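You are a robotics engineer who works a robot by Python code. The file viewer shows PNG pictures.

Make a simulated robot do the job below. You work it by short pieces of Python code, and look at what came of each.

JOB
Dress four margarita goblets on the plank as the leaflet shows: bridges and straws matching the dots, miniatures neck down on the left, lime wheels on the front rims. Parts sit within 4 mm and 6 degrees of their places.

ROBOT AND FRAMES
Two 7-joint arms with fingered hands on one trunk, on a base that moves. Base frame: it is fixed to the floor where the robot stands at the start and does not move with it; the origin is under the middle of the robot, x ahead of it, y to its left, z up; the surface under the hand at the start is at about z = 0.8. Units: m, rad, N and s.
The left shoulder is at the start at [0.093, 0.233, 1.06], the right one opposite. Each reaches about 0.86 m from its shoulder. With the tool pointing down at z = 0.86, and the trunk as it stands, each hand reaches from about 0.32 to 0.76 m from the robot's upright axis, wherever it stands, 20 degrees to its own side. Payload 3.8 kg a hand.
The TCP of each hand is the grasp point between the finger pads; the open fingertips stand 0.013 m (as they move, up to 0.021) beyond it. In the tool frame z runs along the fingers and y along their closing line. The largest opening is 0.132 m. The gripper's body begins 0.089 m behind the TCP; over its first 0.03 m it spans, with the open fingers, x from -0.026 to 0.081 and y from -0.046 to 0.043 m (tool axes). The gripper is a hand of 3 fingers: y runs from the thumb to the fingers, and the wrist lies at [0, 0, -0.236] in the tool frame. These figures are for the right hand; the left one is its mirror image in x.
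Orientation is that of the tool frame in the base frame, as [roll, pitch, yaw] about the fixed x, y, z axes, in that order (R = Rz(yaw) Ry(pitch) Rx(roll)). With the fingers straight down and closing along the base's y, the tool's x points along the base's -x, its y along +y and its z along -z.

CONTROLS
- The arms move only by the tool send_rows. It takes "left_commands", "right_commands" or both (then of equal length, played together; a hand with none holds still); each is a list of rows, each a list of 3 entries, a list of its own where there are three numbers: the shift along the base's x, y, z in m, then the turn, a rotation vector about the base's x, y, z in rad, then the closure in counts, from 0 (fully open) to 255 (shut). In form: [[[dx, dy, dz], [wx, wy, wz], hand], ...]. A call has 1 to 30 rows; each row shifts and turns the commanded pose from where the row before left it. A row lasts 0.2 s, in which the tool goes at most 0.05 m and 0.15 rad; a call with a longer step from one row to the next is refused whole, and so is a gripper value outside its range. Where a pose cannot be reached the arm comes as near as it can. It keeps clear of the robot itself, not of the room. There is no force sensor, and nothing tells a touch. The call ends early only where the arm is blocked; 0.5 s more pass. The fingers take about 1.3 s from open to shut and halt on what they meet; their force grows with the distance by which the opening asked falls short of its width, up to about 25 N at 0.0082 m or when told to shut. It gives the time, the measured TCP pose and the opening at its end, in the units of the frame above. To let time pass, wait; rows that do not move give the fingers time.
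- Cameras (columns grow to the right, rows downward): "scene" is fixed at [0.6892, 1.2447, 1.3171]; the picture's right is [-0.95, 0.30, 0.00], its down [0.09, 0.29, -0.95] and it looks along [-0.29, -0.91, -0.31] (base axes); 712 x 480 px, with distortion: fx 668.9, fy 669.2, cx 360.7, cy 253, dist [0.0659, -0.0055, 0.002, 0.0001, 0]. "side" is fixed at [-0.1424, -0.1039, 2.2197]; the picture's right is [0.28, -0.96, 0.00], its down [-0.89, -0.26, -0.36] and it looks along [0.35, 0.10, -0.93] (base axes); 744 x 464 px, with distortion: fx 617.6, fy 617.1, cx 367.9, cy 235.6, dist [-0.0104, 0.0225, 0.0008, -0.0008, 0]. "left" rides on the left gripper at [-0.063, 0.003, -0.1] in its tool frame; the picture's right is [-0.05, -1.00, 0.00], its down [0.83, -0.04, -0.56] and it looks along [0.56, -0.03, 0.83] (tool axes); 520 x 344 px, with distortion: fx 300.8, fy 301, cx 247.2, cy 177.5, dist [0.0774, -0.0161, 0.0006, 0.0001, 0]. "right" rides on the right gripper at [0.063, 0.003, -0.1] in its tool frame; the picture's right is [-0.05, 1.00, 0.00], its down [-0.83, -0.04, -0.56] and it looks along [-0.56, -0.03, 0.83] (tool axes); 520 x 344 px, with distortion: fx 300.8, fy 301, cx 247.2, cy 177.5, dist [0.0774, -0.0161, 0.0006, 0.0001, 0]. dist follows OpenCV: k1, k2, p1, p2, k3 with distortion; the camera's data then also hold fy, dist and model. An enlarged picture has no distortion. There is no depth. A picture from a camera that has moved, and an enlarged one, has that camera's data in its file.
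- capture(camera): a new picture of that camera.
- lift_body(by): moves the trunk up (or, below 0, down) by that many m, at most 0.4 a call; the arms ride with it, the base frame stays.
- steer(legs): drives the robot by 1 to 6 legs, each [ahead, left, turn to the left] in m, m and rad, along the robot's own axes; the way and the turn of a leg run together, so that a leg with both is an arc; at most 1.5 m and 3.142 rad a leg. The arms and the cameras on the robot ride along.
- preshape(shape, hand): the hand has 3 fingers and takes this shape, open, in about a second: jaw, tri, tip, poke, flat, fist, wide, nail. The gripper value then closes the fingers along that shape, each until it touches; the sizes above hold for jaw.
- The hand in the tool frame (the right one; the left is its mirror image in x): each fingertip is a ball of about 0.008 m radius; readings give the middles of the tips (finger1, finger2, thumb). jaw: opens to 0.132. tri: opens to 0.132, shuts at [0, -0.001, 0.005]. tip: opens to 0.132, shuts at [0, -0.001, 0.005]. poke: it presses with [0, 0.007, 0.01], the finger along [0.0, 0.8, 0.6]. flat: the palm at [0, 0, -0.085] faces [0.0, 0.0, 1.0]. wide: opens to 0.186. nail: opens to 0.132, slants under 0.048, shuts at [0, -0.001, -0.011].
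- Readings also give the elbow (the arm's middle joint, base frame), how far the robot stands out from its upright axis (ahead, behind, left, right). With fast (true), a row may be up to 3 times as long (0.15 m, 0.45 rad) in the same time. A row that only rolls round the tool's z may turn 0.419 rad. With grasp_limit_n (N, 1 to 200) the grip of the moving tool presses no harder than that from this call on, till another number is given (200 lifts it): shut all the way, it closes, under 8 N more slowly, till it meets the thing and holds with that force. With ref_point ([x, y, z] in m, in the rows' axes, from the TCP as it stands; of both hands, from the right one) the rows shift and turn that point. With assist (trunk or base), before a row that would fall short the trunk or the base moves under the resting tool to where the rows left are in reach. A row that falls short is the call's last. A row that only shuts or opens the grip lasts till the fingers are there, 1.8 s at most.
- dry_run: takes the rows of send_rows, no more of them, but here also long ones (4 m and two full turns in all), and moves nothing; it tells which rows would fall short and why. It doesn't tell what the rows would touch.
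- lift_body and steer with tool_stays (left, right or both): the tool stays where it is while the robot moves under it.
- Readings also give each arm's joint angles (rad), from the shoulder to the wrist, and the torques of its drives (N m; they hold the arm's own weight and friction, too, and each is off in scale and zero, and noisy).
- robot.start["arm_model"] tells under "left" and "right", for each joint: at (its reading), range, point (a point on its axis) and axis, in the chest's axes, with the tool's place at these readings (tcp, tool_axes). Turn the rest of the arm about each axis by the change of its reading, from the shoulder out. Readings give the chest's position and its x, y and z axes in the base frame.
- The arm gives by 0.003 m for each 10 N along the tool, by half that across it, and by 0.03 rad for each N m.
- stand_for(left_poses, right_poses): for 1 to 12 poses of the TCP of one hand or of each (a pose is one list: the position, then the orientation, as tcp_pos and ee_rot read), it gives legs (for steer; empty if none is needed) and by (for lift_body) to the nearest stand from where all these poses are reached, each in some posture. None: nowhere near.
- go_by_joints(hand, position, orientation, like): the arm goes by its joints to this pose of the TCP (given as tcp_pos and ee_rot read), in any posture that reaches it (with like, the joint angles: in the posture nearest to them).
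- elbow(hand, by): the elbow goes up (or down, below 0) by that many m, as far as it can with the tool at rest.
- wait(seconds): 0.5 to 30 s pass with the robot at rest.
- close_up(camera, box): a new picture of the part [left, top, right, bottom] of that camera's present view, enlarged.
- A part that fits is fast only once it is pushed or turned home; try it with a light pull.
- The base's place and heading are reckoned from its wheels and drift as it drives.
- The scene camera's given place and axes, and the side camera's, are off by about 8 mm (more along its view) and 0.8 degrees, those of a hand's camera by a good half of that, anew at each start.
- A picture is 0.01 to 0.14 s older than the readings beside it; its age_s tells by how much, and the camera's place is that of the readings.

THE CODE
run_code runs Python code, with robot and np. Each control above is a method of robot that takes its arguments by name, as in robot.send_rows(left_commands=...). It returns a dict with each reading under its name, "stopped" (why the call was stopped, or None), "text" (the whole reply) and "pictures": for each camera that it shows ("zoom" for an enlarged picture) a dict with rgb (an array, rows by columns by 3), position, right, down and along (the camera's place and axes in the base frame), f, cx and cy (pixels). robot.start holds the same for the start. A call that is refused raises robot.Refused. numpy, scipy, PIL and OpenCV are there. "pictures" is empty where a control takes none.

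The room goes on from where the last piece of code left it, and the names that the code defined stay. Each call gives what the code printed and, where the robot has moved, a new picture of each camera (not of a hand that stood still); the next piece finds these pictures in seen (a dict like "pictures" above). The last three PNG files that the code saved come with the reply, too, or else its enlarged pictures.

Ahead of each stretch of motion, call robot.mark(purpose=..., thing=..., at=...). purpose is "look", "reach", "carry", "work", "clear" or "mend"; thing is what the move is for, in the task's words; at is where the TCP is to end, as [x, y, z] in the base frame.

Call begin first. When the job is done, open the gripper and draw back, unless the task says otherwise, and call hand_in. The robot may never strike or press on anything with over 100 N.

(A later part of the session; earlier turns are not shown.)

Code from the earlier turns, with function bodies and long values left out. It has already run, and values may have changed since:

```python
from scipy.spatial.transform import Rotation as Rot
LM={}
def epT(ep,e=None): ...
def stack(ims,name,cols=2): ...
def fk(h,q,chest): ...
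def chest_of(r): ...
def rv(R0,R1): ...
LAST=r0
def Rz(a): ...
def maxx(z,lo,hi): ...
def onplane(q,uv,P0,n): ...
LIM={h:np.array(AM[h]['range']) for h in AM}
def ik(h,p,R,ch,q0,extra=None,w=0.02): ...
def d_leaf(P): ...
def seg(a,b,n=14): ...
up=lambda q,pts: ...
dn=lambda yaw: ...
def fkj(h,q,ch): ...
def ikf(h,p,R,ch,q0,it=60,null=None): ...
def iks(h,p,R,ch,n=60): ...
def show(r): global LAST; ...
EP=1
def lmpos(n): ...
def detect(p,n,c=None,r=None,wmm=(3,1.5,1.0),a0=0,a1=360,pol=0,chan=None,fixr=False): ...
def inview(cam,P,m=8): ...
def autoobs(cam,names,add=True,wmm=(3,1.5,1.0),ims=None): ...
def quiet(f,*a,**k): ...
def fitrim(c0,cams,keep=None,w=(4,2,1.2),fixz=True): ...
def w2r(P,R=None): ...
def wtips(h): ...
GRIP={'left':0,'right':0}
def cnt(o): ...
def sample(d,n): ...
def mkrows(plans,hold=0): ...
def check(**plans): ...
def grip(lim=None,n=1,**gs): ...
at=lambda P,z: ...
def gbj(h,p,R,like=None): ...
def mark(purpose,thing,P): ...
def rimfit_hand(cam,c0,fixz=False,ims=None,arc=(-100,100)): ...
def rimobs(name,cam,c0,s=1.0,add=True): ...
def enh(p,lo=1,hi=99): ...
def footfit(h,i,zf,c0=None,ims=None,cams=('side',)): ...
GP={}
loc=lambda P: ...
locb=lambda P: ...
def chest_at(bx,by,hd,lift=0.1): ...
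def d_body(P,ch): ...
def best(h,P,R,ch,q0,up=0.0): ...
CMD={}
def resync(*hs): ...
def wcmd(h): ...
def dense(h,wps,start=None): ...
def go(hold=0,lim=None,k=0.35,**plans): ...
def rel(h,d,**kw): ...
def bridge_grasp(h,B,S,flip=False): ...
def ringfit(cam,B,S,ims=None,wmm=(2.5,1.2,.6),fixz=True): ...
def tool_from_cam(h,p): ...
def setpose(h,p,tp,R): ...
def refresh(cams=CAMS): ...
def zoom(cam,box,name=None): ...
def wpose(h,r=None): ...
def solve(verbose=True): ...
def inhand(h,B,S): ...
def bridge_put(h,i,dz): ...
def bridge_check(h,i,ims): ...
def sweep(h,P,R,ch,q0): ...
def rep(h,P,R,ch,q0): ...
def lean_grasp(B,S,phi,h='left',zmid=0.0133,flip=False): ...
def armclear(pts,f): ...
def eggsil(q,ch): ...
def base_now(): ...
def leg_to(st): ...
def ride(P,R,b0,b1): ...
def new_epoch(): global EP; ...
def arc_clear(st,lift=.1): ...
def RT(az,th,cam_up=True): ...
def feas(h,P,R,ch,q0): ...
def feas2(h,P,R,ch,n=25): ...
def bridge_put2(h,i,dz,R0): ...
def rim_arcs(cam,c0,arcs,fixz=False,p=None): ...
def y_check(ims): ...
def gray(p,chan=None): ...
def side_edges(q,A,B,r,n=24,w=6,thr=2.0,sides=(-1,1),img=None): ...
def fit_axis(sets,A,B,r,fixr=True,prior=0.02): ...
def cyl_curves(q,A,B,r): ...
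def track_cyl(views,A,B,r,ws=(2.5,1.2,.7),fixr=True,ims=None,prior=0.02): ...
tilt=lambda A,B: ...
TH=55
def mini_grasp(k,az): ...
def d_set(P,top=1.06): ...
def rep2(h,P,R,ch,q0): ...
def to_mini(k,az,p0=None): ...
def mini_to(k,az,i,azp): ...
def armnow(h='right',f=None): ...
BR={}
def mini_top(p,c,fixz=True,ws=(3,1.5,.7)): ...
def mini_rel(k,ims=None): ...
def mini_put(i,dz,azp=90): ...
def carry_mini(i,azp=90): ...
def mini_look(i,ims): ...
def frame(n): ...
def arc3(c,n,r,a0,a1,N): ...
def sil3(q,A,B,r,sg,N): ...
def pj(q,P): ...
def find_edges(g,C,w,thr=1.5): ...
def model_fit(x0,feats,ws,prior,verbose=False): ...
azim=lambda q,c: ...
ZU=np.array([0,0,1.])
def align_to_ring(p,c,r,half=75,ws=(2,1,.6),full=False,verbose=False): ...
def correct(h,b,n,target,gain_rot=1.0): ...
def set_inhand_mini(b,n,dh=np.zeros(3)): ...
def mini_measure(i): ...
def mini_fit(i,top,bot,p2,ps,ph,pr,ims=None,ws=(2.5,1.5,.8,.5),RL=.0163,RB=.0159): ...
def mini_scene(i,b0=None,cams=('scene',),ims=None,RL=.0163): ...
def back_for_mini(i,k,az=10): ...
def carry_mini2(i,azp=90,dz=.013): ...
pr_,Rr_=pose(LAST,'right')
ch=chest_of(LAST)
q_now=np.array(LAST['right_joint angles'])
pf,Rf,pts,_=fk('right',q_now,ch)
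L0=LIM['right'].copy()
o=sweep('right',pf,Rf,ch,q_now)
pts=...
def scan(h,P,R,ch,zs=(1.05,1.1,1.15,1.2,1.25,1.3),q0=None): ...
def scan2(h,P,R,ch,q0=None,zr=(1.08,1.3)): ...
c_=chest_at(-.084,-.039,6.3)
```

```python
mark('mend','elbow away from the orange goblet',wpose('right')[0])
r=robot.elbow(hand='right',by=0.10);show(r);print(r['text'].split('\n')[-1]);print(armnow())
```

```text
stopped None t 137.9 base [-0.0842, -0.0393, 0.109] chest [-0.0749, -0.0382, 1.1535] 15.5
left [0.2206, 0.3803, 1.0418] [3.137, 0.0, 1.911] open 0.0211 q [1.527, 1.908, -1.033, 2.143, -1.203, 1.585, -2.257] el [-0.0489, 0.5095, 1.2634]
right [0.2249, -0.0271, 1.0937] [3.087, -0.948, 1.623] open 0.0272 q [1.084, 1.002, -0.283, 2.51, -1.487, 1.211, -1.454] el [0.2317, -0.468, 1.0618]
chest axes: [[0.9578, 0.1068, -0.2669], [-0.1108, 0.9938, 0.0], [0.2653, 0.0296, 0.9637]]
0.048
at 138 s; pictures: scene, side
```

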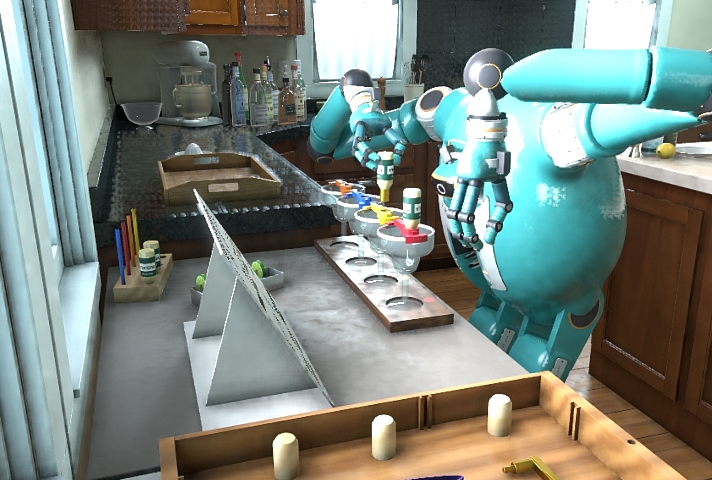

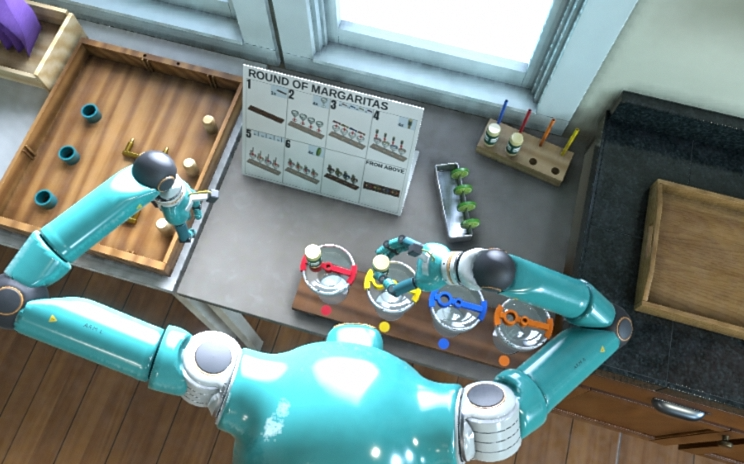

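```python
resync('right')
b,n,dh=mini_measure(1)
ims=[]
for cam in('side','scene'):
    B_,S_,_=ringfit(cam,np.array([.2269,-.3015,.9903]),np.array([.2277,-.3305,.9903]),ims)
c,e,nn=fitrim(GP[3]+[0,.003,0],('side','scene'),ims);print('rim3',c,e,nn,GP[3])
c2,e,nn=fitrim(GP[2],('side','scene'));print('rim2',c2,e,nn,GP[2])
for cam in('side','scene'): B_,S_,_=ringfit(cam,*BR[2])
print(BR[2])
stack(ims,'b.png')
print({k:v for k,v in LM.items() if 'dot' in k or 'rec' in k})
```

```text
ring seen by hand cam off by [0.3 0.1]
   res [(16, 0.11), (16, 0.01), (16, 0.15), (16, 0.07), (20, 0.07), (30, 0.06), (20, 0.06), (14, 0.18), (24, 0.13)]
neck-ring mm [ 2.93 -0.47 21.63] tilt deg [-1.85 -0.15]
   side [ 0.2269 -0.3011  0.9903] r 9.8 e 0.02 60
   side [ 0.2274 -0.3302  0.9903] r 4.69 e 0.01 60
   spacing 29.03
   scene [ 0.2264 -0.3036  0.9903] r 9.62 e 0.04 60
   scene [ 0.2268 -0.3328  0.9903] r 4.58 e 0.06 60
   spacing 29.23
rim3 [ 0.2272 -0.3312  0.9777] 0.2664755509811004 [22, 42] [ 0.228  -0.3326  0.9777]
rim2 [ 0.2264 -0.1919  0.9775] 0.31677810860341843 [14, 40] [ 0.2268 -0.1919  0.9775]
   side [ 0.2266 -0.1628  0.9903] r 9.73 e 0.03 60
   side [ 0.2268 -0.1919  0.9903] r 4.66 e 0.03 60
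   spacing 29.02
   scene [ 0.2258 -0.1652  0.9903] r 9.79 e 0.03 60
   scene [ 0.2261 -0.1941  0.9903] r 4.7 e 0.03 60
   spacing 28.98
(array([ 0.2266, -0.1628,  0.9903]), array([ 0.2267, -0.1919,  0.9903]))
{'dotR': array([0.1722, 0.0872, 0.8255]), 'dotY': array([ 0.1724, -0.0528,  0.8255]), 'rec0': array([0.2265, 0.0872, 0.8254]), 'rec1': array([ 0.2267, -0.0528,  0.8254]), 'rec2': array([ 0.2268, -0.1928,  0.8254]), 'rec3': array([ 0.2268, -0.3329,  0.8255]), 'dotB': array([ 0.1726, -0.1929,  0.8255]), 'dotO': array([ 0.1729, -0.333 ,  0.8255])}
at 138 s; pictures: a.png, b.png
```

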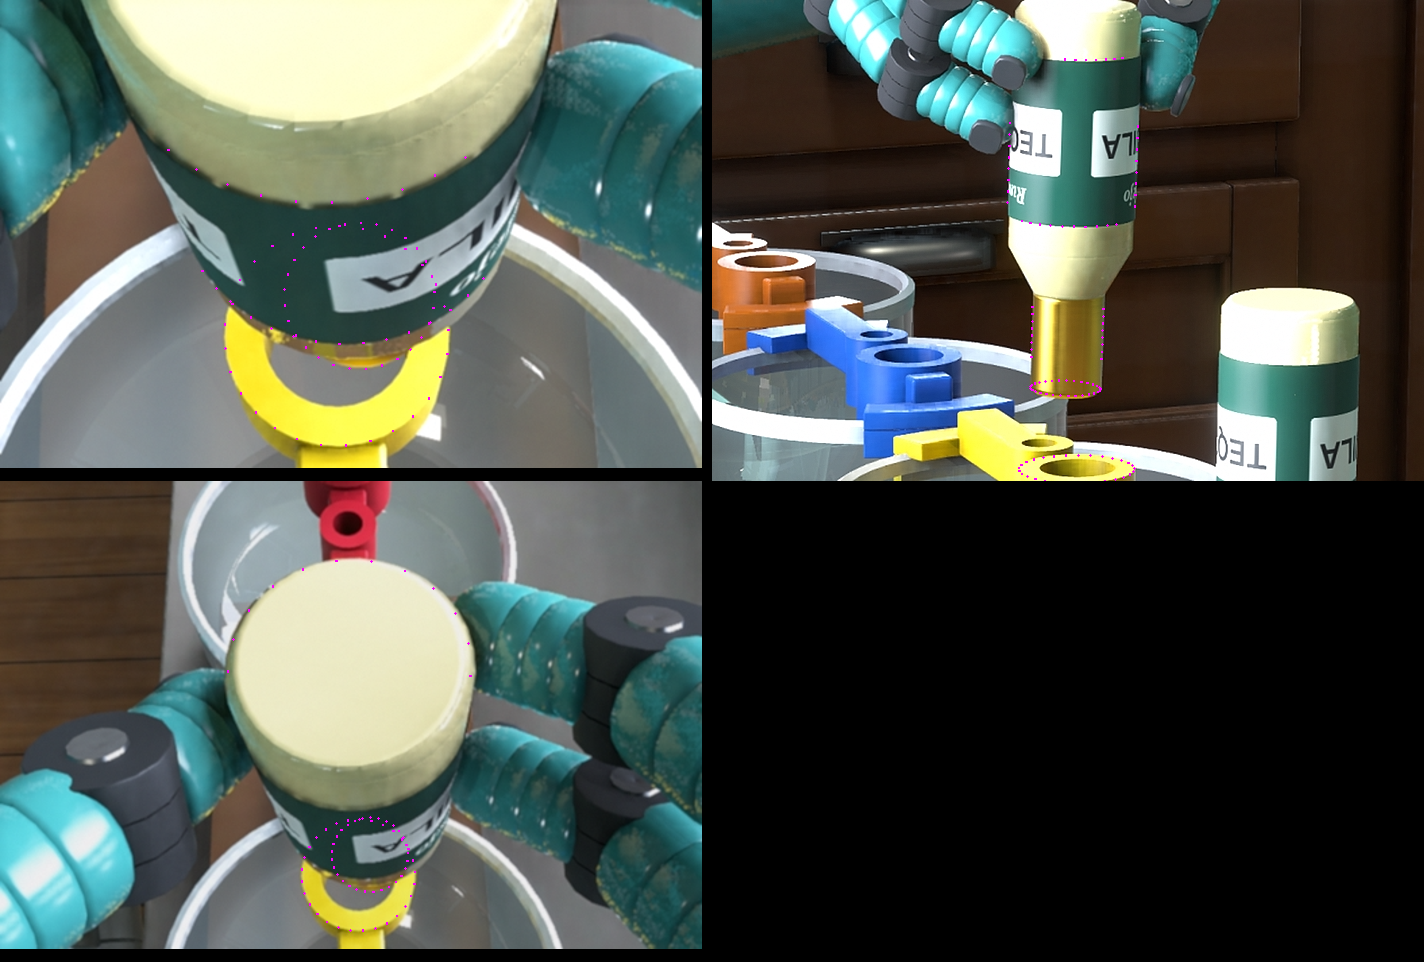

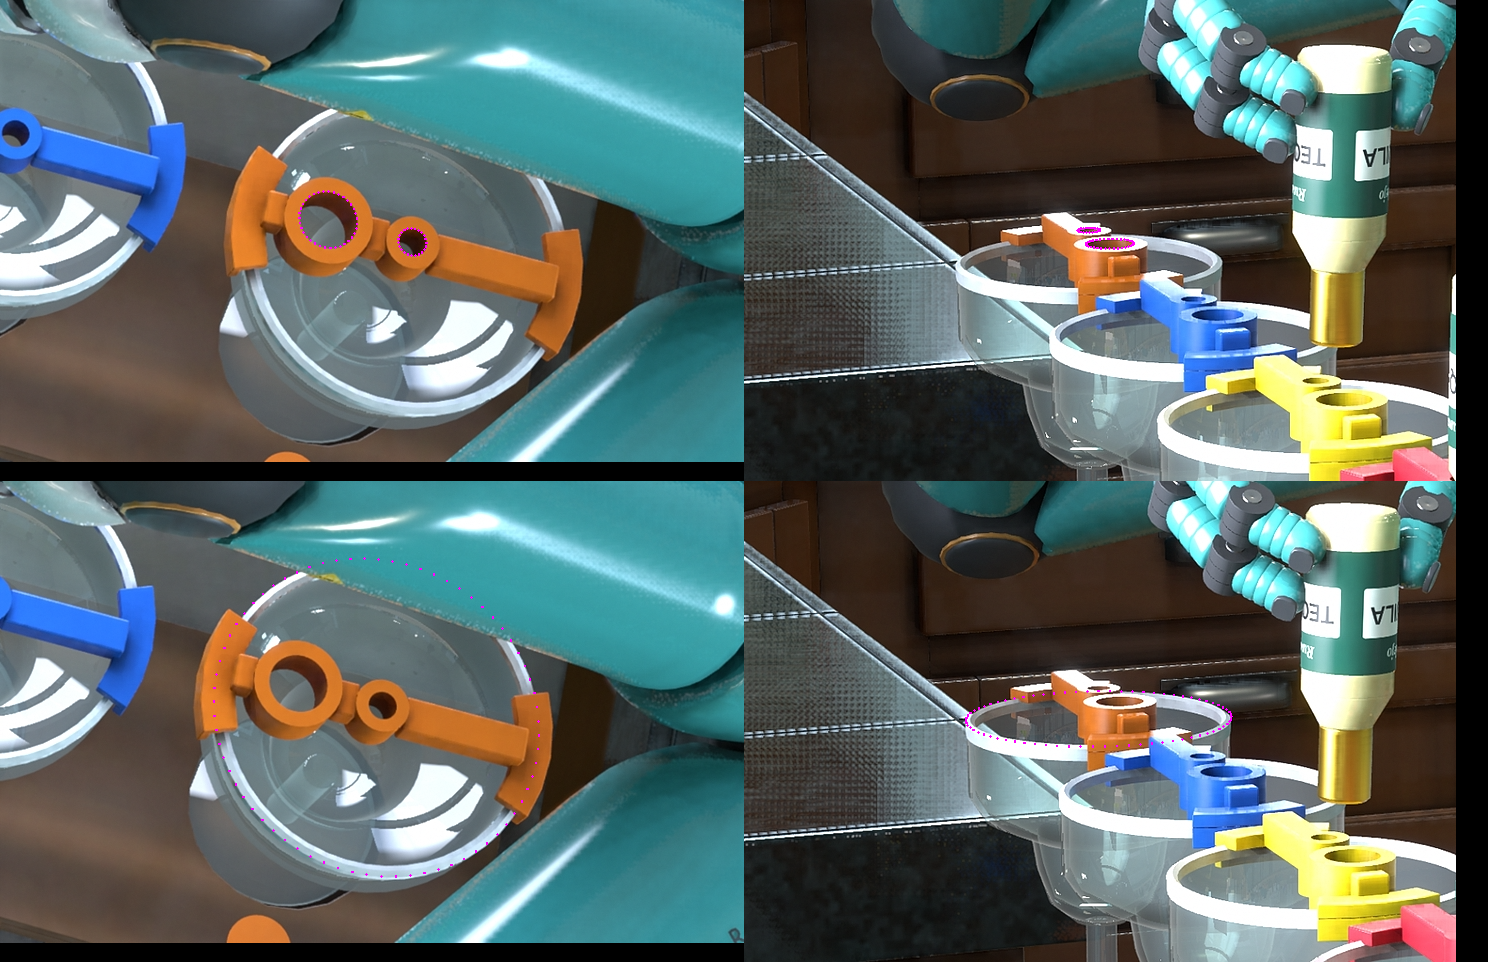

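```python
BR[3]=(np.array([.2269,-.3011,.9903]),np.array([.2274,-.3302,.9903]));GP[3]=np.array([.2272,-.3312,.9777])
set_inhand_mini(b,n,dh)
def correct2(h,b,n,target,daz=0):
    pp,Rm=wpose(h);pc,Rc=wcmd(h);M=Rz(daz)@Rot.from_rotvec(np.cross(n,ZU)).as_matrix()
    return dict(p=pc+(target+M@(pp-b)-pp),R=M@Rc)
w=correct2('right',b,n,BR[1][0]+[0,0,.0215],12);print(w['p']-wcmd('right')[0])
mark('mend','hand turned about the miniature to unbend the elbow',w['p'])
go(right=[w]);print(armnow())
```

```text
[ 0.0005  0.001  -0.0001]
stopped None t 139.1 base [-0.0842, -0.0393, 0.109] chest [-0.0749, -0.0382, 1.1535] 15.5
left [0.2206, 0.3803, 1.0415] [3.137, 0.0, 1.911] open 0.0211 q [1.525, 1.906, -1.035, 2.143, -1.204, 1.585, -2.257] el [-0.0489, 0.5095, 1.2634]
right [0.2251, -0.0264, 1.0932] [-3.138, -0.949, 1.785] open 0.0272 q [1.089, 0.937, -0.293, 2.356, -1.288, 1.278, -1.744] el [0.2412, -0.4505, 1.0498]
  err right [-0.3 -0.3 -0.4] [ 0.13  0.12 -0.01] n 5
0.031
at 139 s; pictures: scene, right, side
```

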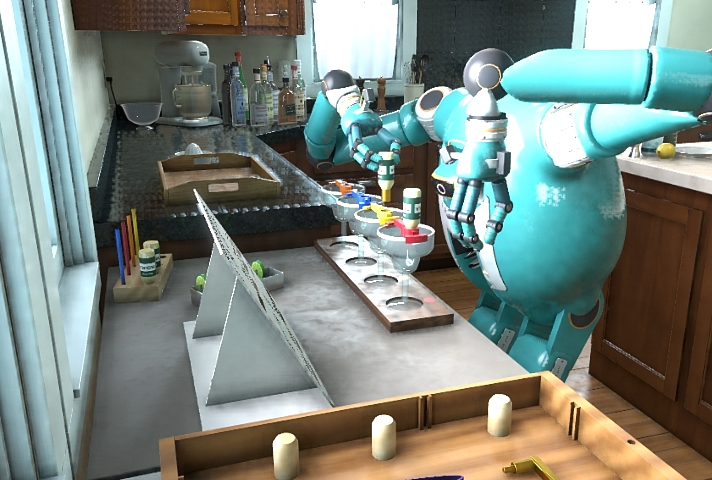

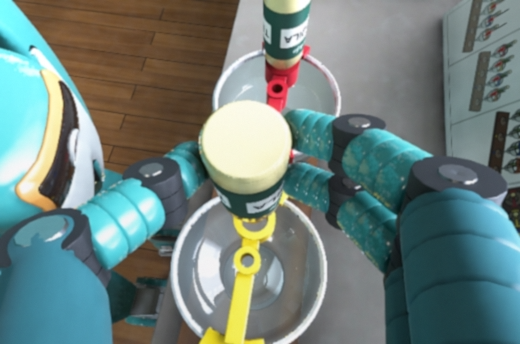

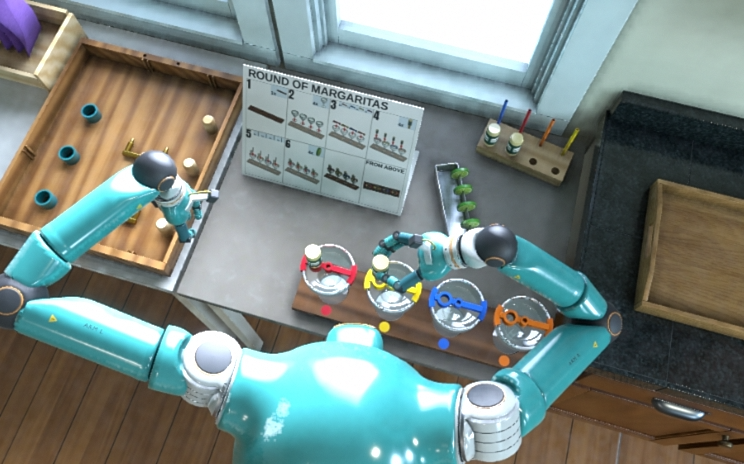

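```python
mark('mend','elbow well above the goblets',wpose('right')[0])
r=robot.elbow(hand='right',by=0.15);show(r);print(armnow());resync('right')
b,n,dh=mini_measure(1)
```

```text
stopped None t 140.5 base [-0.0842, -0.0393, 0.109] chest [-0.0755, -0.0377, 1.1528] 15.7
left [0.2208, 0.38, 1.0401] [3.139, 0.0, 1.909] open 0.0211 q [1.529, 1.909, -1.031, 2.143, -1.201, 1.587, -2.257] el [-0.0488, 0.5078, 1.261]
right [0.2249, -0.0262, 1.0932] [-3.138, -0.949, 1.783] open 0.027 q [1.545, 1.4, -0.944, 2.382, -0.949, 0.744, -2.037] el [0.2062, -0.5061, 1.2037]
0.127
ring seen by hand cam off by [0.4 0.4]
   res [(16, 0.09), (16, 0.06), (16, 0.18), (16, 0.06), (20, 0.06), (29, 0.06), (20, 0.05), (14, 0.16), (24, 0.09)]
neck-ring mm [-1.09  0.87 21.19] tilt deg [ 0.2  -0.43]
at 140 s; pictures: scene, side, a.png
```

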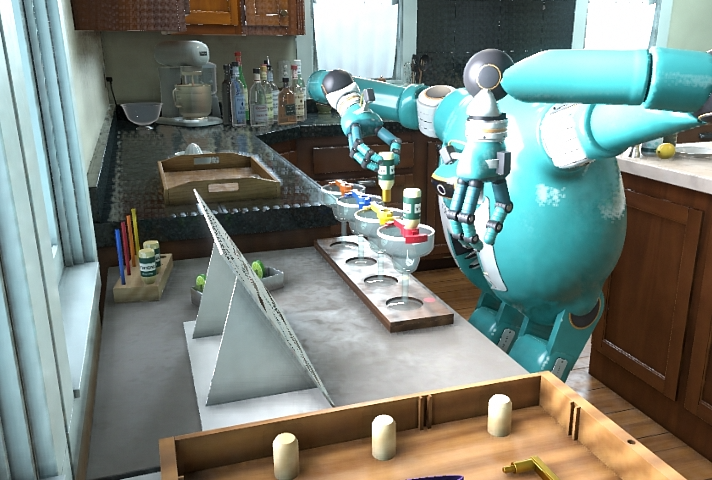

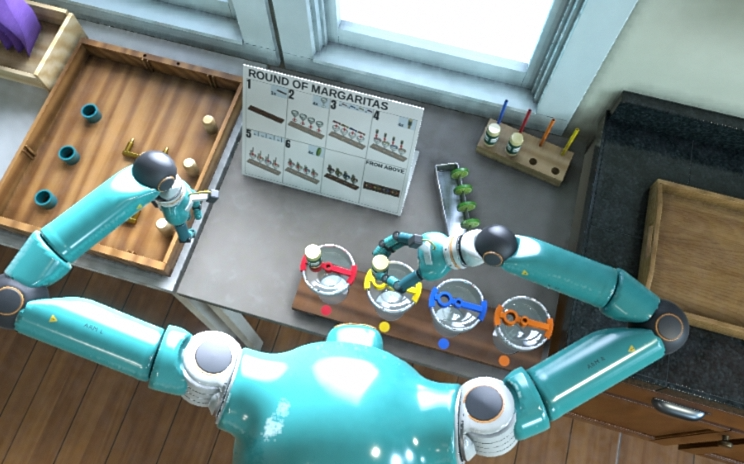

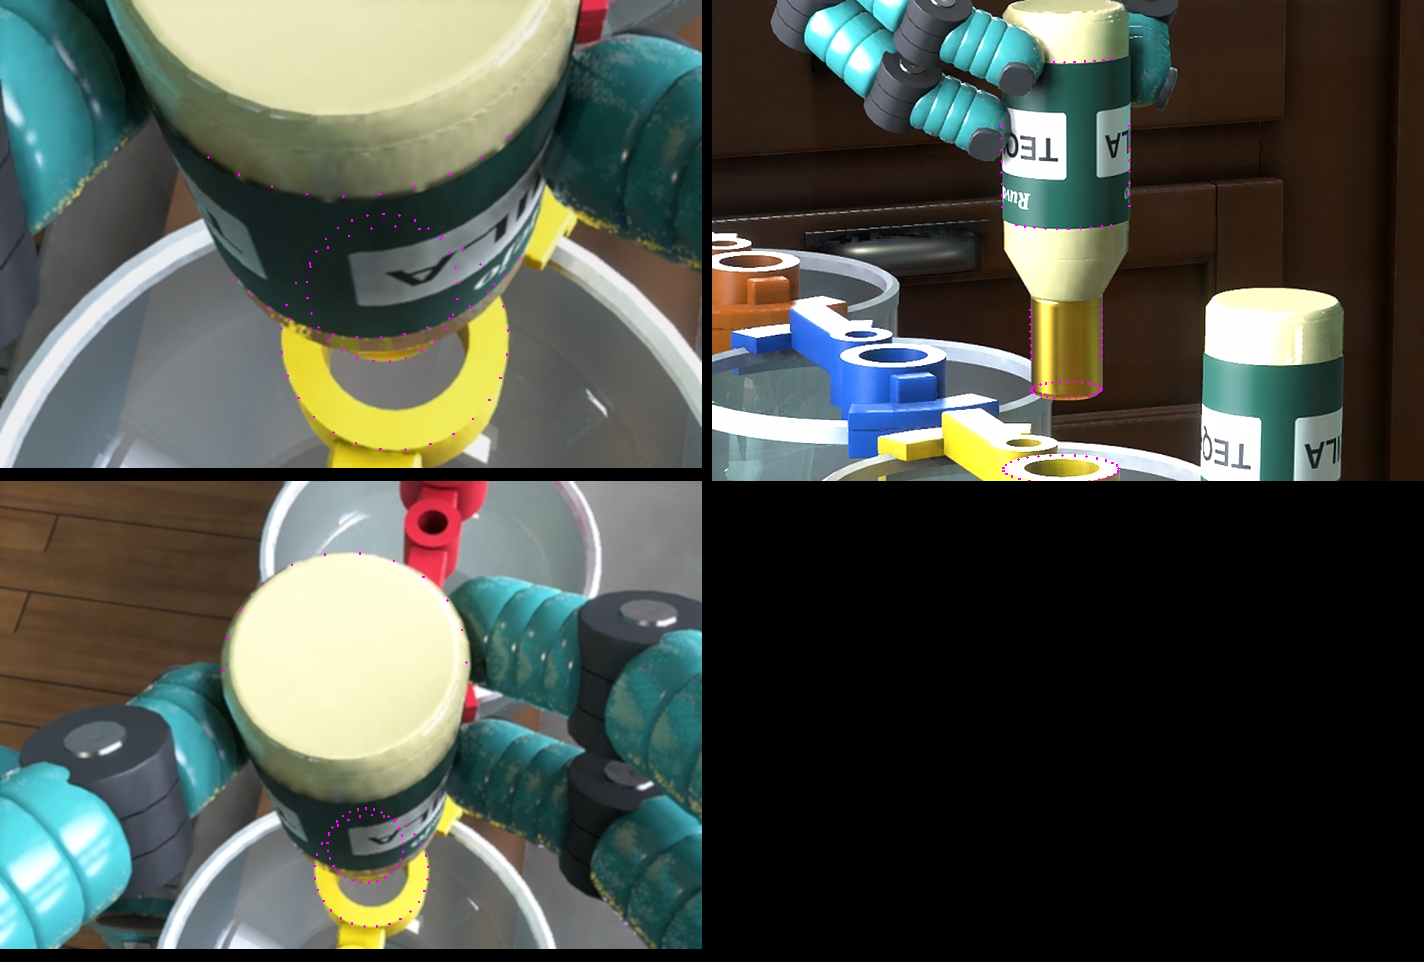

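```python
set_inhand_mini(b,n,dh)
w=correct2('right',b,n,BR[1][0]+[0,0,.003]);w['v']=.009
mark('carry','second miniature into the yellow bridge',w['p']-[0,0,.029])
go(k=0,right=[w]);print(armnow())
b,n,dh=mini_measure(1)
```

```text
stopped None t 141.5 base [-0.0842, -0.0393, 0.109] chest [-0.0754, -0.0379, 1.1529] 15.7
left [0.2209, 0.3797, 1.0405] [3.137, 0.0, 1.909] open 0.0211 q [1.529, 1.909, -1.031, 2.143, -1.201, 1.587, -2.257] el [-0.0488, 0.5078, 1.261]
right [0.2268, -0.0281, 1.075] [3.139, -0.936, 1.788] open 0.027 q [1.511, 1.388, -0.967, 2.388, -1.002, 0.733, -2.044] el [0.2132, -0.507, 1.1975]
  err right [ 1.1 -1.6 -0. ] [-0.25 -0.17 -0.  ] n 3
0.114
ring seen by hand cam off by [ 0.7 -0.9]
   res [(16, 0.06), (16, 0.06), (16, 0.07), (16, 0.06), (20, 0.08), (30, 0.09), (20, 0.05), (14, 0.11), (24, 0.07)]
neck-ring mm [ 1.07 -1.01  2.65] tilt deg [0.09 0.32]
at 141 s; pictures: scene, right, side, a.png
```

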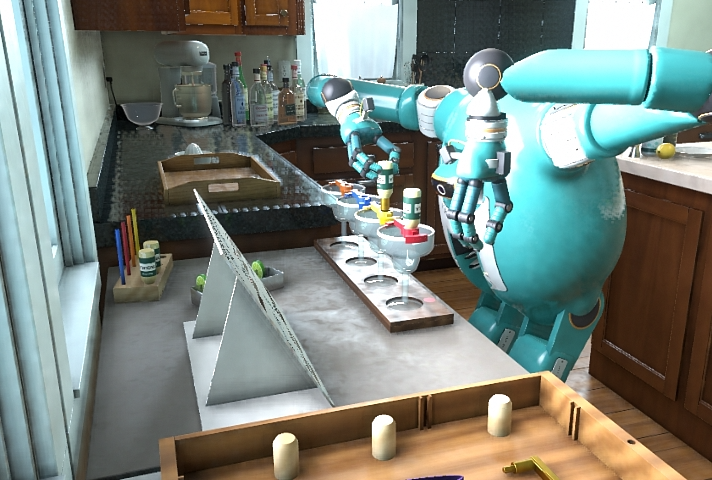

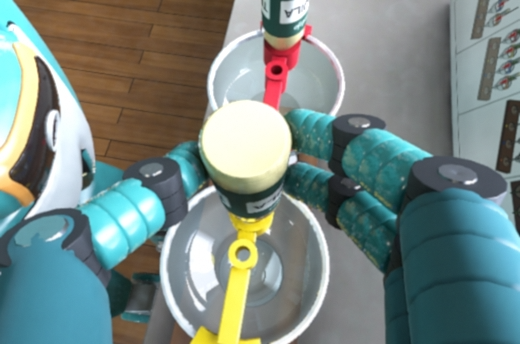

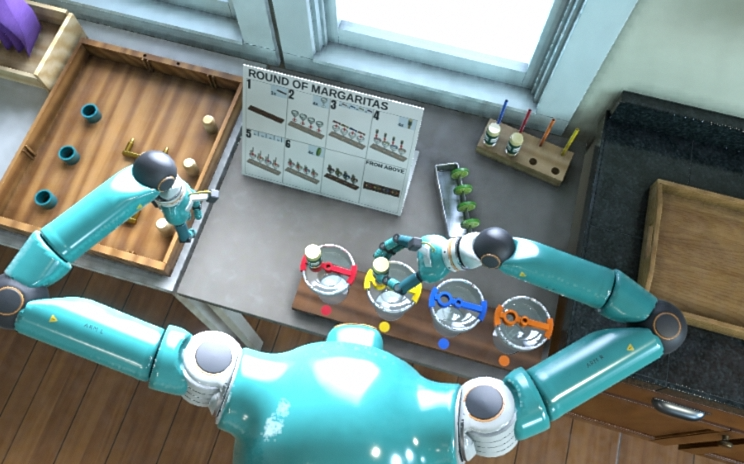

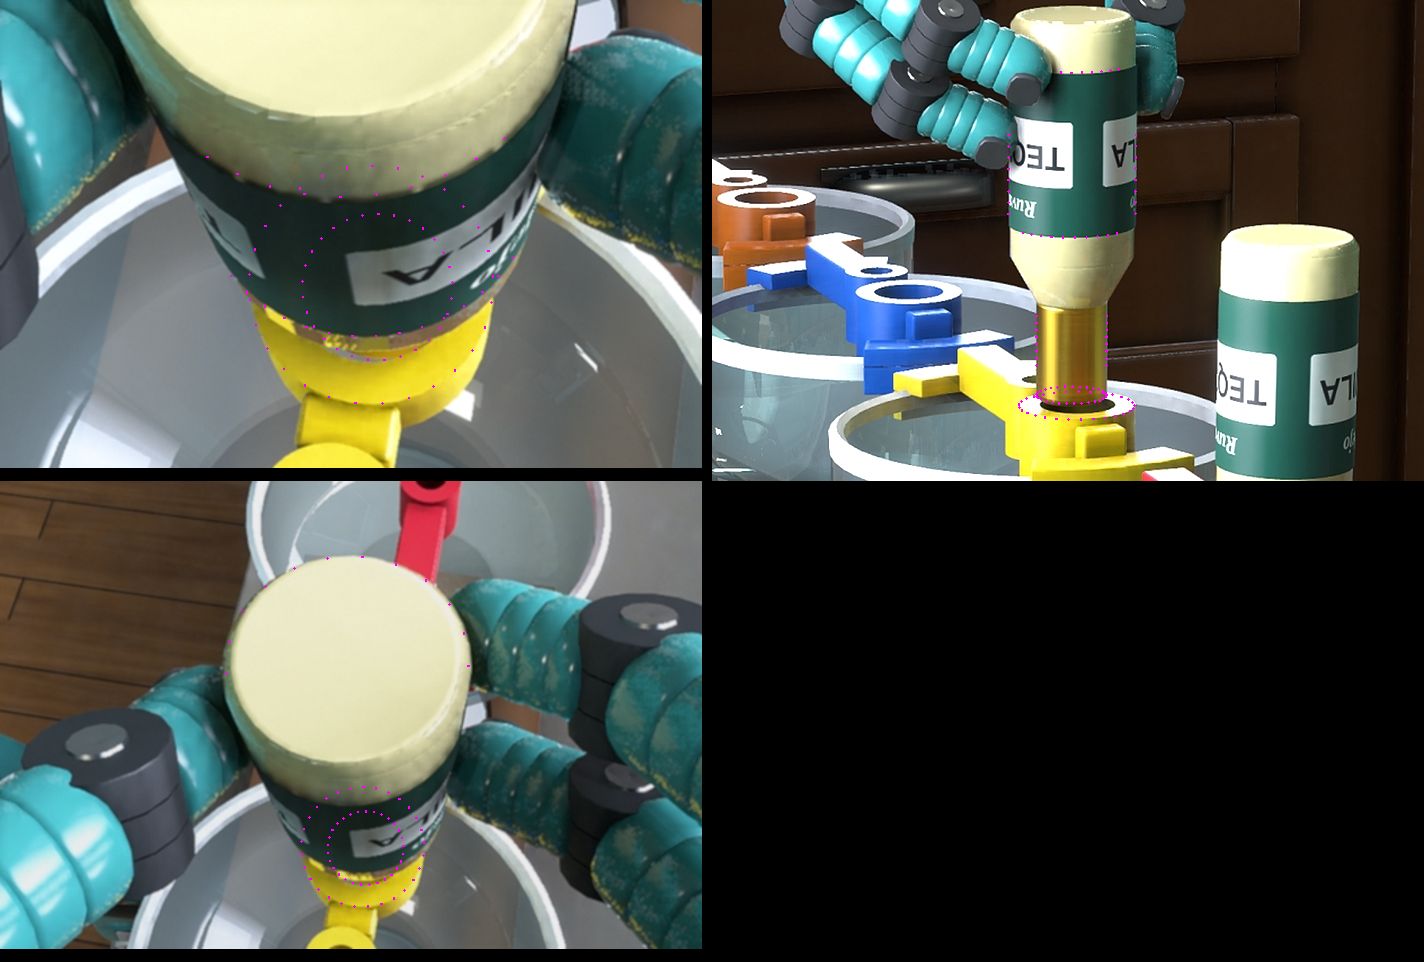

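```python
set_inhand_mini(b,n,dh)
def fine(i_target,b,dz_end,gain=.9,h='right'):
    d=(i_target-b);dz=dz_end+d[2];lat=np.r_[d[:2]*gain,0]
    rows=[list(lat+[0,0,dz*.4]),[0,0,dz*.6]];Rz_,_=epT(EP)
    r=robot.send_rows(**{h+'_commands':[[list(map(float,Rz_.T@np.array(x))),[0,0,0],GRIP[h]] for x in rows]});show(r)
    p,R=wcmd(h);CMD[h]=w2r(p+lat+[0,0,dz],R)
    if r['stopped']: resync(h)
fine(BR[1][0],b,.0006)
b,n,dh=mini_measure(1)
```

```text
stopped None t 142.2 base [-0.0842, -0.0393, 0.109] chest [-0.0755, -0.0378, 1.1529] 15.7
left [0.2209, 0.3797, 1.0404] [3.137, 0.0, 1.909] open 0.0211 q [1.529, 1.909, -1.031, 2.143, -1.201, 1.587, -2.257] el [-0.0488, 0.5078, 1.261]
right [0.2265, -0.0277, 1.0724] [3.141, -0.936, 1.788] open 0.027 q [1.511, 1.386, -0.97, 2.393, -1.011, 0.728, -2.039] el [0.2094, -0.5062, 1.1971]
ring seen by hand cam off by [ 1.1 -0.2]
   res [(16, 0.07), (16, 0.09), (16, 0.05), (16, 0.0), (20, 0.08), (29, 0.02), (20, 0.06), (14, 0.18), (24, 0.03)]
neck-ring mm [ 0.1  -0.48  0.95] tilt deg [0.03 0.23]
at 142 s; pictures: scene, side, a.png
```

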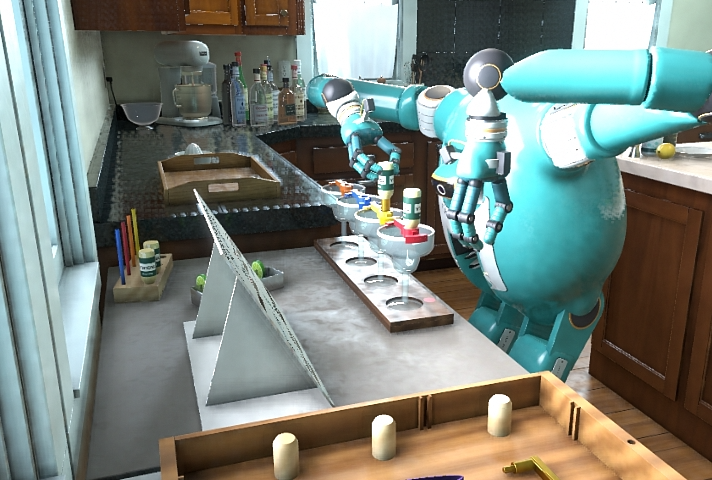

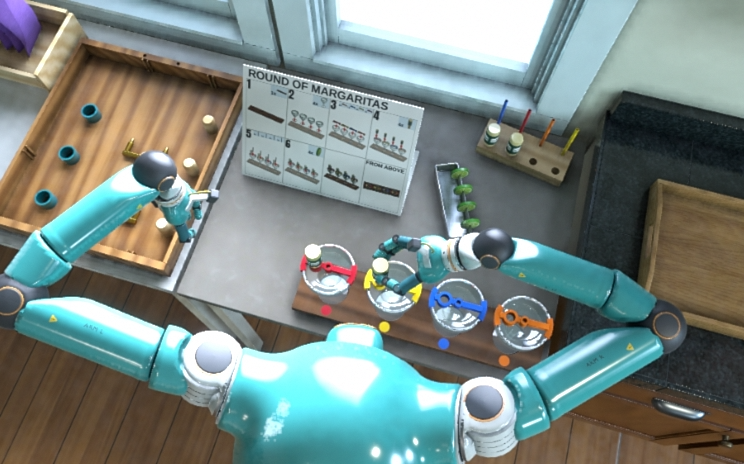

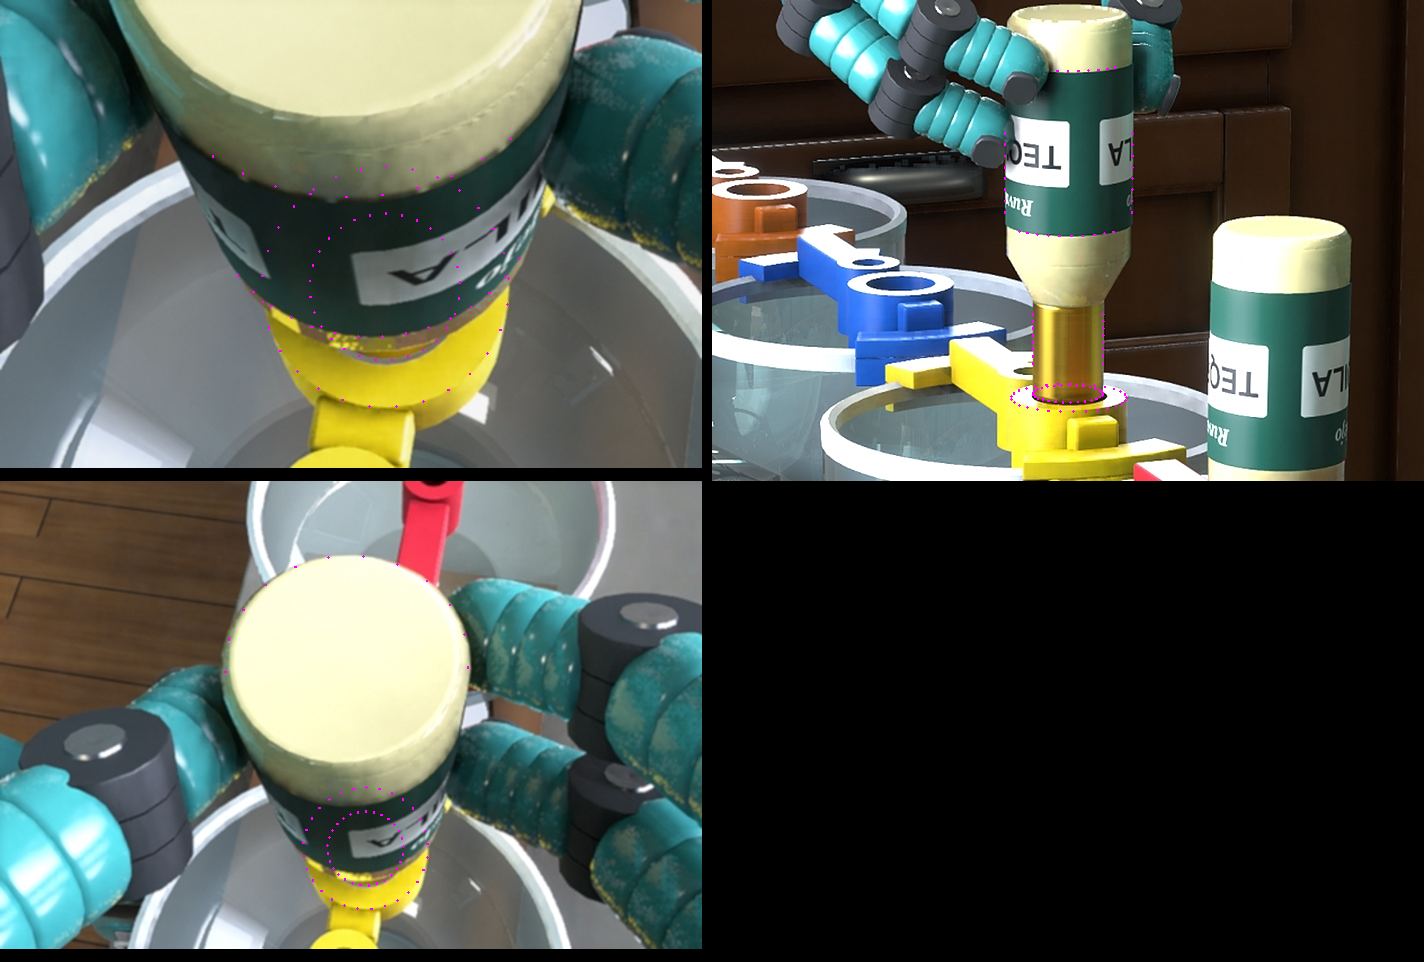

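```python
def insert_mini(i,b,bias=(0,0)):
    d=BR[i][0]-b
    go(k=0,right=[rel('right',[d[0]*.6,d[1]*.6,d[2]-.0045],v=.003)])
    b2,n2,dh2=mini_measure(i);e=b2-BR[i][0]
    if e[2]<-.0028 and np.degrees(np.linalg.norm(n2[:2]))<1.5:
        dz=-.0264-e[2]
        go(k=0,right=[rel('right',[-e[0]*.6+bias[0],-e[1]*.6+bias[1],dz+.004],v=.008,b=0),rel('right',[-e[0]*.6+bias[0],-e[1]*.6+bias[1],dz],v=.004)])
        refresh();ims=[];mini_scene(i,ims=ims);stack(ims,'b.png');print(armnow());return True
    print('not entered');return False
set_inhand_mini(b,n,dh);insert_mini(1,b)
```

```text
stopped None t 142.9 base [-0.0842, -0.0393, 0.109] chest [-0.0754, -0.0379, 1.1529] 15.7
left [0.2209, 0.3797, 1.0404] [3.137, 0.0, 1.909] open 0.0211 q [1.529, 1.909, -1.031, 2.143, -1.201, 1.587, -2.257] el [-0.0488, 0.5078, 1.261]
right [0.2264, -0.0261, 1.068] [3.141, -0.936, 1.788] open 0.027 q [1.499, 1.382, -0.979, 2.396, -1.028, 0.719, -2.039] el [0.2126, -0.5079, 1.1972]
  err right [ 1.7 -0.8  0.5] [-0.27 -0.1   0.09] n 2
ring seen by hand cam off by [1.6 0.3]
   res [(16, 0.01), (16, 0.06), (16, 0.0), (16, 0.03), (20, 0.07), (30, 0.05), (20, 0.05), (14, 0.17), (24, 0.09)]
neck-ring mm [-0.45 -0.13 -4.65] tilt deg [0.06 0.27]
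stopped None t 144.0 base [-0.0842, -0.0393, 0.109] chest [-0.0754, -0.0378, 1.1529] 15.7
left [0.2209, 0.3798, 1.0404] [3.137, 0.0, 1.909] open 0.0211 q [1.529, 1.909, -1.031, 2.143, -1.201, 1.587, -2.257] el [-0.0488, 0.5078, 1.261]
right [0.2257, -0.026, 1.0467] [3.141, -0.936, 1.788] open 0.027 q [1.457, 1.37, -1.011, 2.407, -1.086, 0.689, -2.049] el [0.2148, -0.507, 1.184]
  err right [ 0.7 -0.8  0.9] [-0.27 -0.1   0.09] n 4
   res [(23, 0.12), (24, 0.03), (20, 0.07), (20, 0.05)]
neck end - ring [ -0.74  -0.41 -25.24] tilt [0.41 1.65]
0.089
at 144 s; pictures: scene, right, side, a.png, b.png
```

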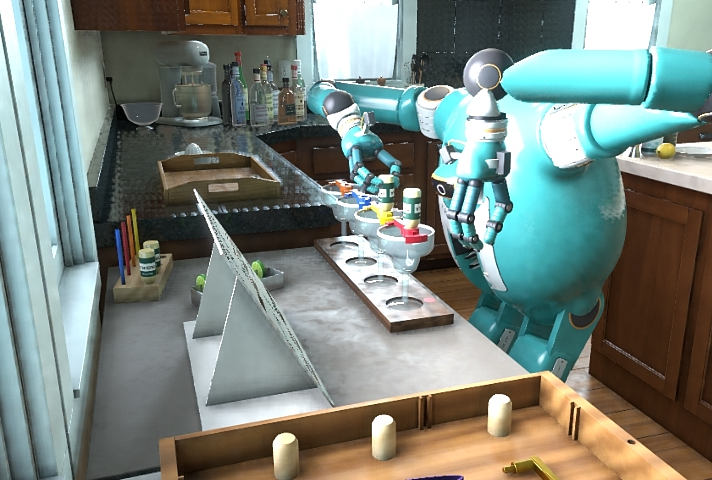

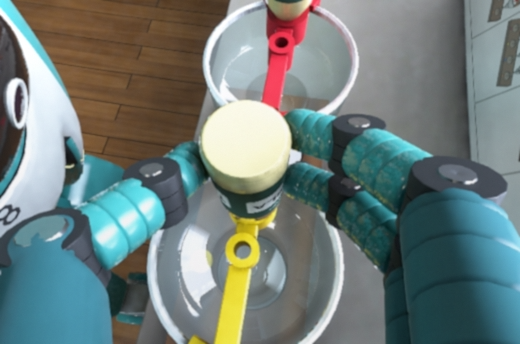

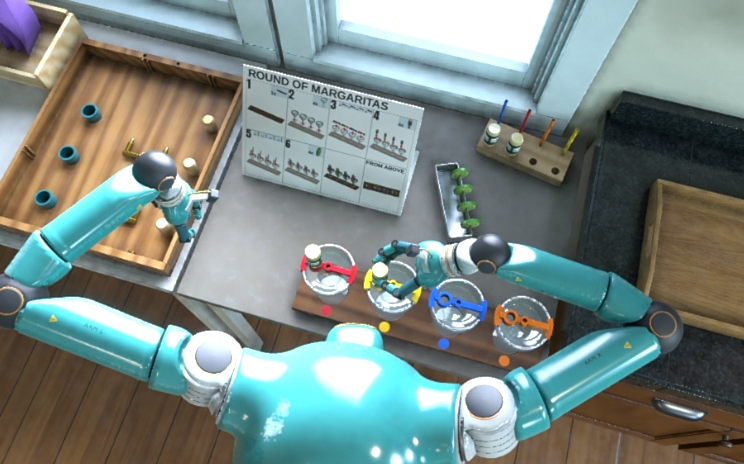

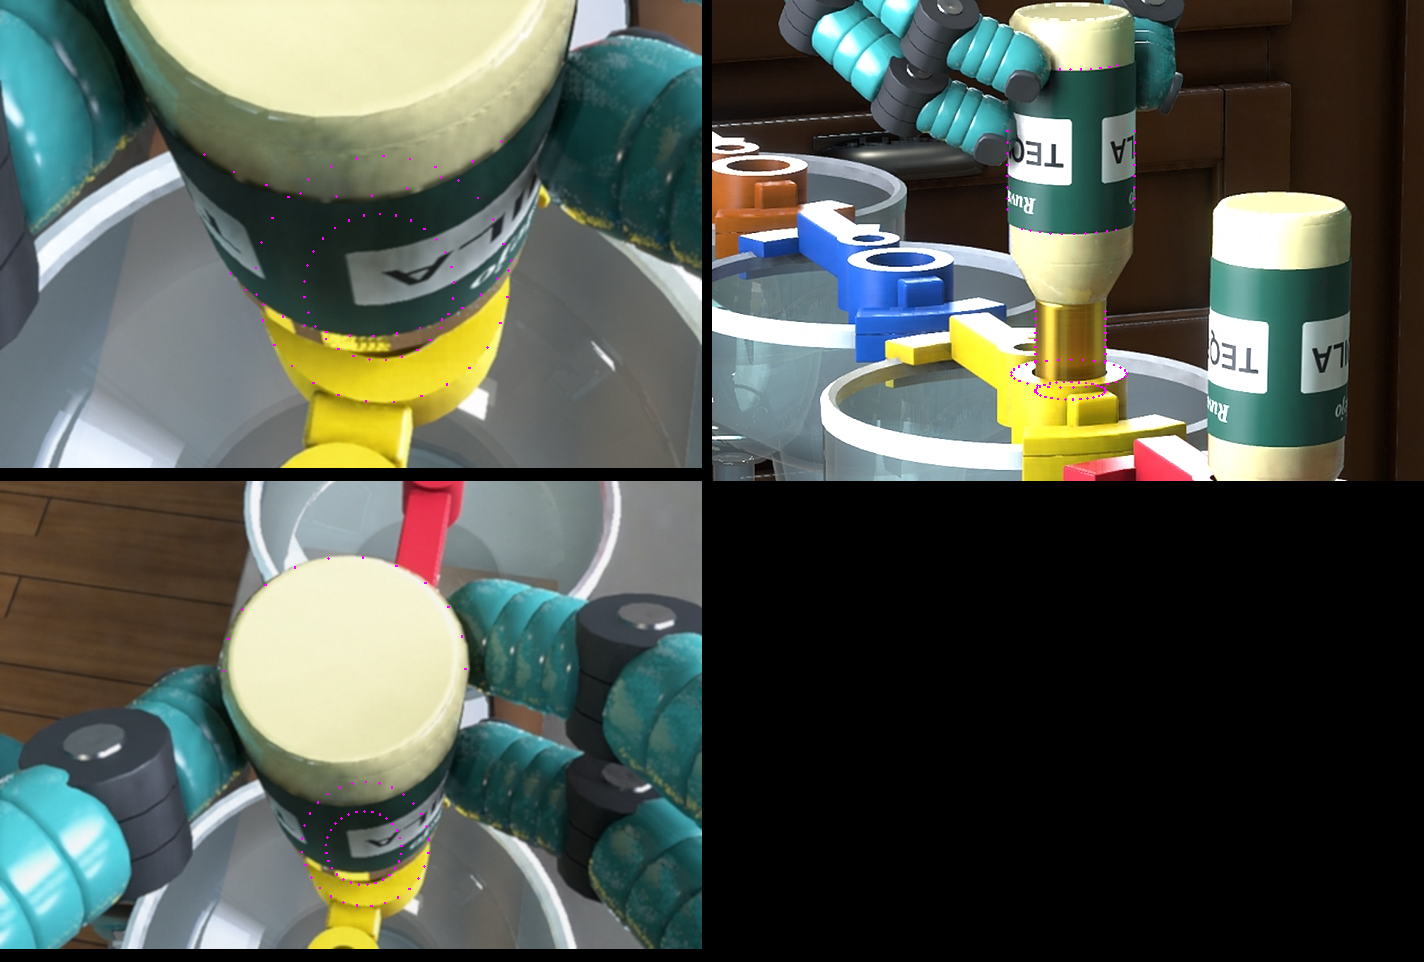

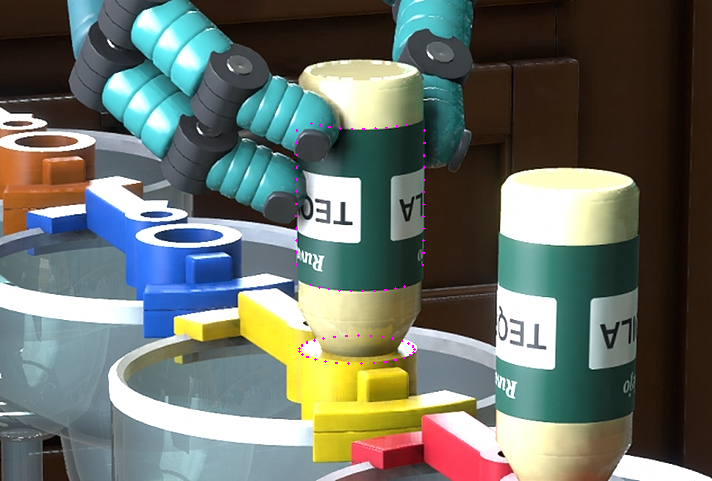

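```python
def simarm(h,w,q0=None,start=None,ch=None,verbose=True,W=np.ones(7)):
    "min-norm joint path along the plan"
    ch=ch or chest_of(LAST);q=np.array(LAST[h+'_joint angles'] if q0 is None else q0,float)
    c0=CMD[h]
    if start is not None: CMD[h]=w2r(*start)
    rows,smp=mkrows({h:w});CMD[h]=c0
    P,R=smp[h];out=[]
    for a in range(len(P)-1):
        for s in(.25,.5,.75,1):
            p=P[a]+(P[a+1]-P[a])*s;Rm=Rot.from_rotvec(rv(R[a],R[a+1])*s).as_matrix()@R[a]
            q,e,pts=ikf(h,*w2r(p,Rm),ch,q,20)
        m=np.minimum(q-LIM[h][:,0],LIM[h][:,1]-q)
        out.append((q.copy(),e,pts,m,armclear(pts,d_set),armclear(pts,d_leaf)))
    if verbose:
        print(' rows',len(out),'maxerr %.4f'%max(o[1] for o in out),'max q4 %.2f'%max(o[0][3] for o in out),'min margins',np.min([o[3] for o in out],0).round(2),'clear set %.3f leaf %.3f'%(min(o[4] for o in out),min(o[5] for o in out)))
        print('  elbow z',np.round([o[2][3][2] for o in out[::2]],2),'end q',q.round(2),'el',out[-1][2][3].round(3))
    return q,(P[-1],R[-1])
# validation on the way back from the red goblet
st=(np.array([.2265,.116,1.045]),RT(90,55));c0=CMD['right'];CMD['right']=w2r(*st);w=back_for_mini(0,2);CMD['right']=c0
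simarm('right',w,[1.763,0.885,-1.251,2.346,-2.007,0.695,-0.942],st);print('real',[1.288,1.264,-1.246,1.541,-2.489,0.552,-0.473],[0.2206,-0.5,1.133])
```

```text
 rows 22 maxerr 0.0000 max q4 2.38 min margins [1.12 0.99 1.29 0.14 0.38 1.29 2.  ] clear set 0.080 leaf 0.307
  elbow z [1.2  1.23 1.23 1.23 1.23 1.23 1.22 1.21 1.19 1.16 1.14] end q [ 1.32  1.28 -1.28  1.55 -2.49  0.55 -0.45] el [ 0.221 -0.499  1.136]
real [1.288, 1.264, -1.246, 1.541, -2.489, 0.552, -0.473] [0.2206, -0.5, 1.133]
at 144 s; pictures: none, as the robot has not moved
```

```python
def with_start(st,fn,*a,**k):
    c0=CMD['right'];CMD['right']=w2r(*st)
    try: return fn(*a,**k)
    finally: CMD['right']=c0
def azof(R): return np.degrees(np.arctan2(R[1,2],R[0,2]))
def back_for_mini(i,k,az=10):
    p0,R0=wcmd('right');w=to_mini(k,az);z=R0[:,2].copy();z[2]=0;z/=np.linalg.norm(z)
    return [dict(p=p0-.008*z+[0,0,.05],b=.02,v=.025),dict(p=[.41,(p0[1]+w[0]['p'][1])/2+(.05 if i==0 else .02 if i==1 else 0),1.09],R=RT(azof(R0)-35,TH),b=.08)]+w[:2]
AZP={0:90,1:102,2:102,3:90}
q=None;st=wcmd('right')
for i,k in((1,1),(2,0)):
    print('back',i,k);q,st=simarm('right',with_start(st,back_for_mini,i,k)+[dict(p=mini_grasp(k,10)[0])],q,st)
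    print('carry',i+1);w=with_start(st,carry_mini2,i+1,AZP[i+1]);q,st=simarm('right',w+[dict(p=mini_put(i+1,-.026,AZP[i+1])[0])],q,st)
```

```text
back 1 1
 rows 22 maxerr 0.0000 max q4 2.40 min margins [1.46 0.94 1.38 0.11 0.34 1.15 0.95] clear set 0.044 leaf 0.233
  elbow z [1.19 1.21 1.21 1.22 1.22 1.22 1.2  1.17 1.15 1.12 1.1 ] end q [ 1.32  1.03 -1.19  1.35 -2.51  0.62 -0.54] el [ 0.259 -0.444  1.095]
carry 2
 rows 25 maxerr 0.0000 max q4 2.39 min margins [1.52 0.6  1.38 0.13 0.38 1.07 0.09] clear set 0.048 leaf 0.235
  elbow z [1.1  1.12 1.14 1.17 1.2  1.23 1.24 1.25 1.26 1.27 1.26 1.26 1.25] end q [ 1.33  1.92 -1.1   2.39 -0.43  0.84 -2.91] el [ 0.067 -0.569  1.255]
back 2 0
 rows 22 maxerr 0.0000 max q4 2.38 min margins [1.44 0.6  1.31 0.13 0.3  1.06 0.11] clear set 0.020 leaf 0.174
  elbow z [1.26 1.27 1.26 1.25 1.24 1.22 1.2  1.17 1.14 1.12 1.1 ] end q [ 1.41  0.9  -1.26  1.27 -2.55  0.67 -0.46] el [ 0.283 -0.401  1.095]
carry 3
 rows 23 maxerr 0.0000 max q4 2.23 min margins [0.81 0.21 0.58 0.28 0.34 0.77 0.02] clear set 0.025 leaf 0.176
  elbow z [1.1  1.12 1.14 1.17 1.21 1.24 1.27 1.27 1.27 1.25 1.23 1.21] end q [ 2.16  2.36 -1.99  2.23 -0.56  1.2  -2.98] el [-0.063 -0.581  1.21 ]
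at 144 s; pictures: none, as the robot has not moved
```

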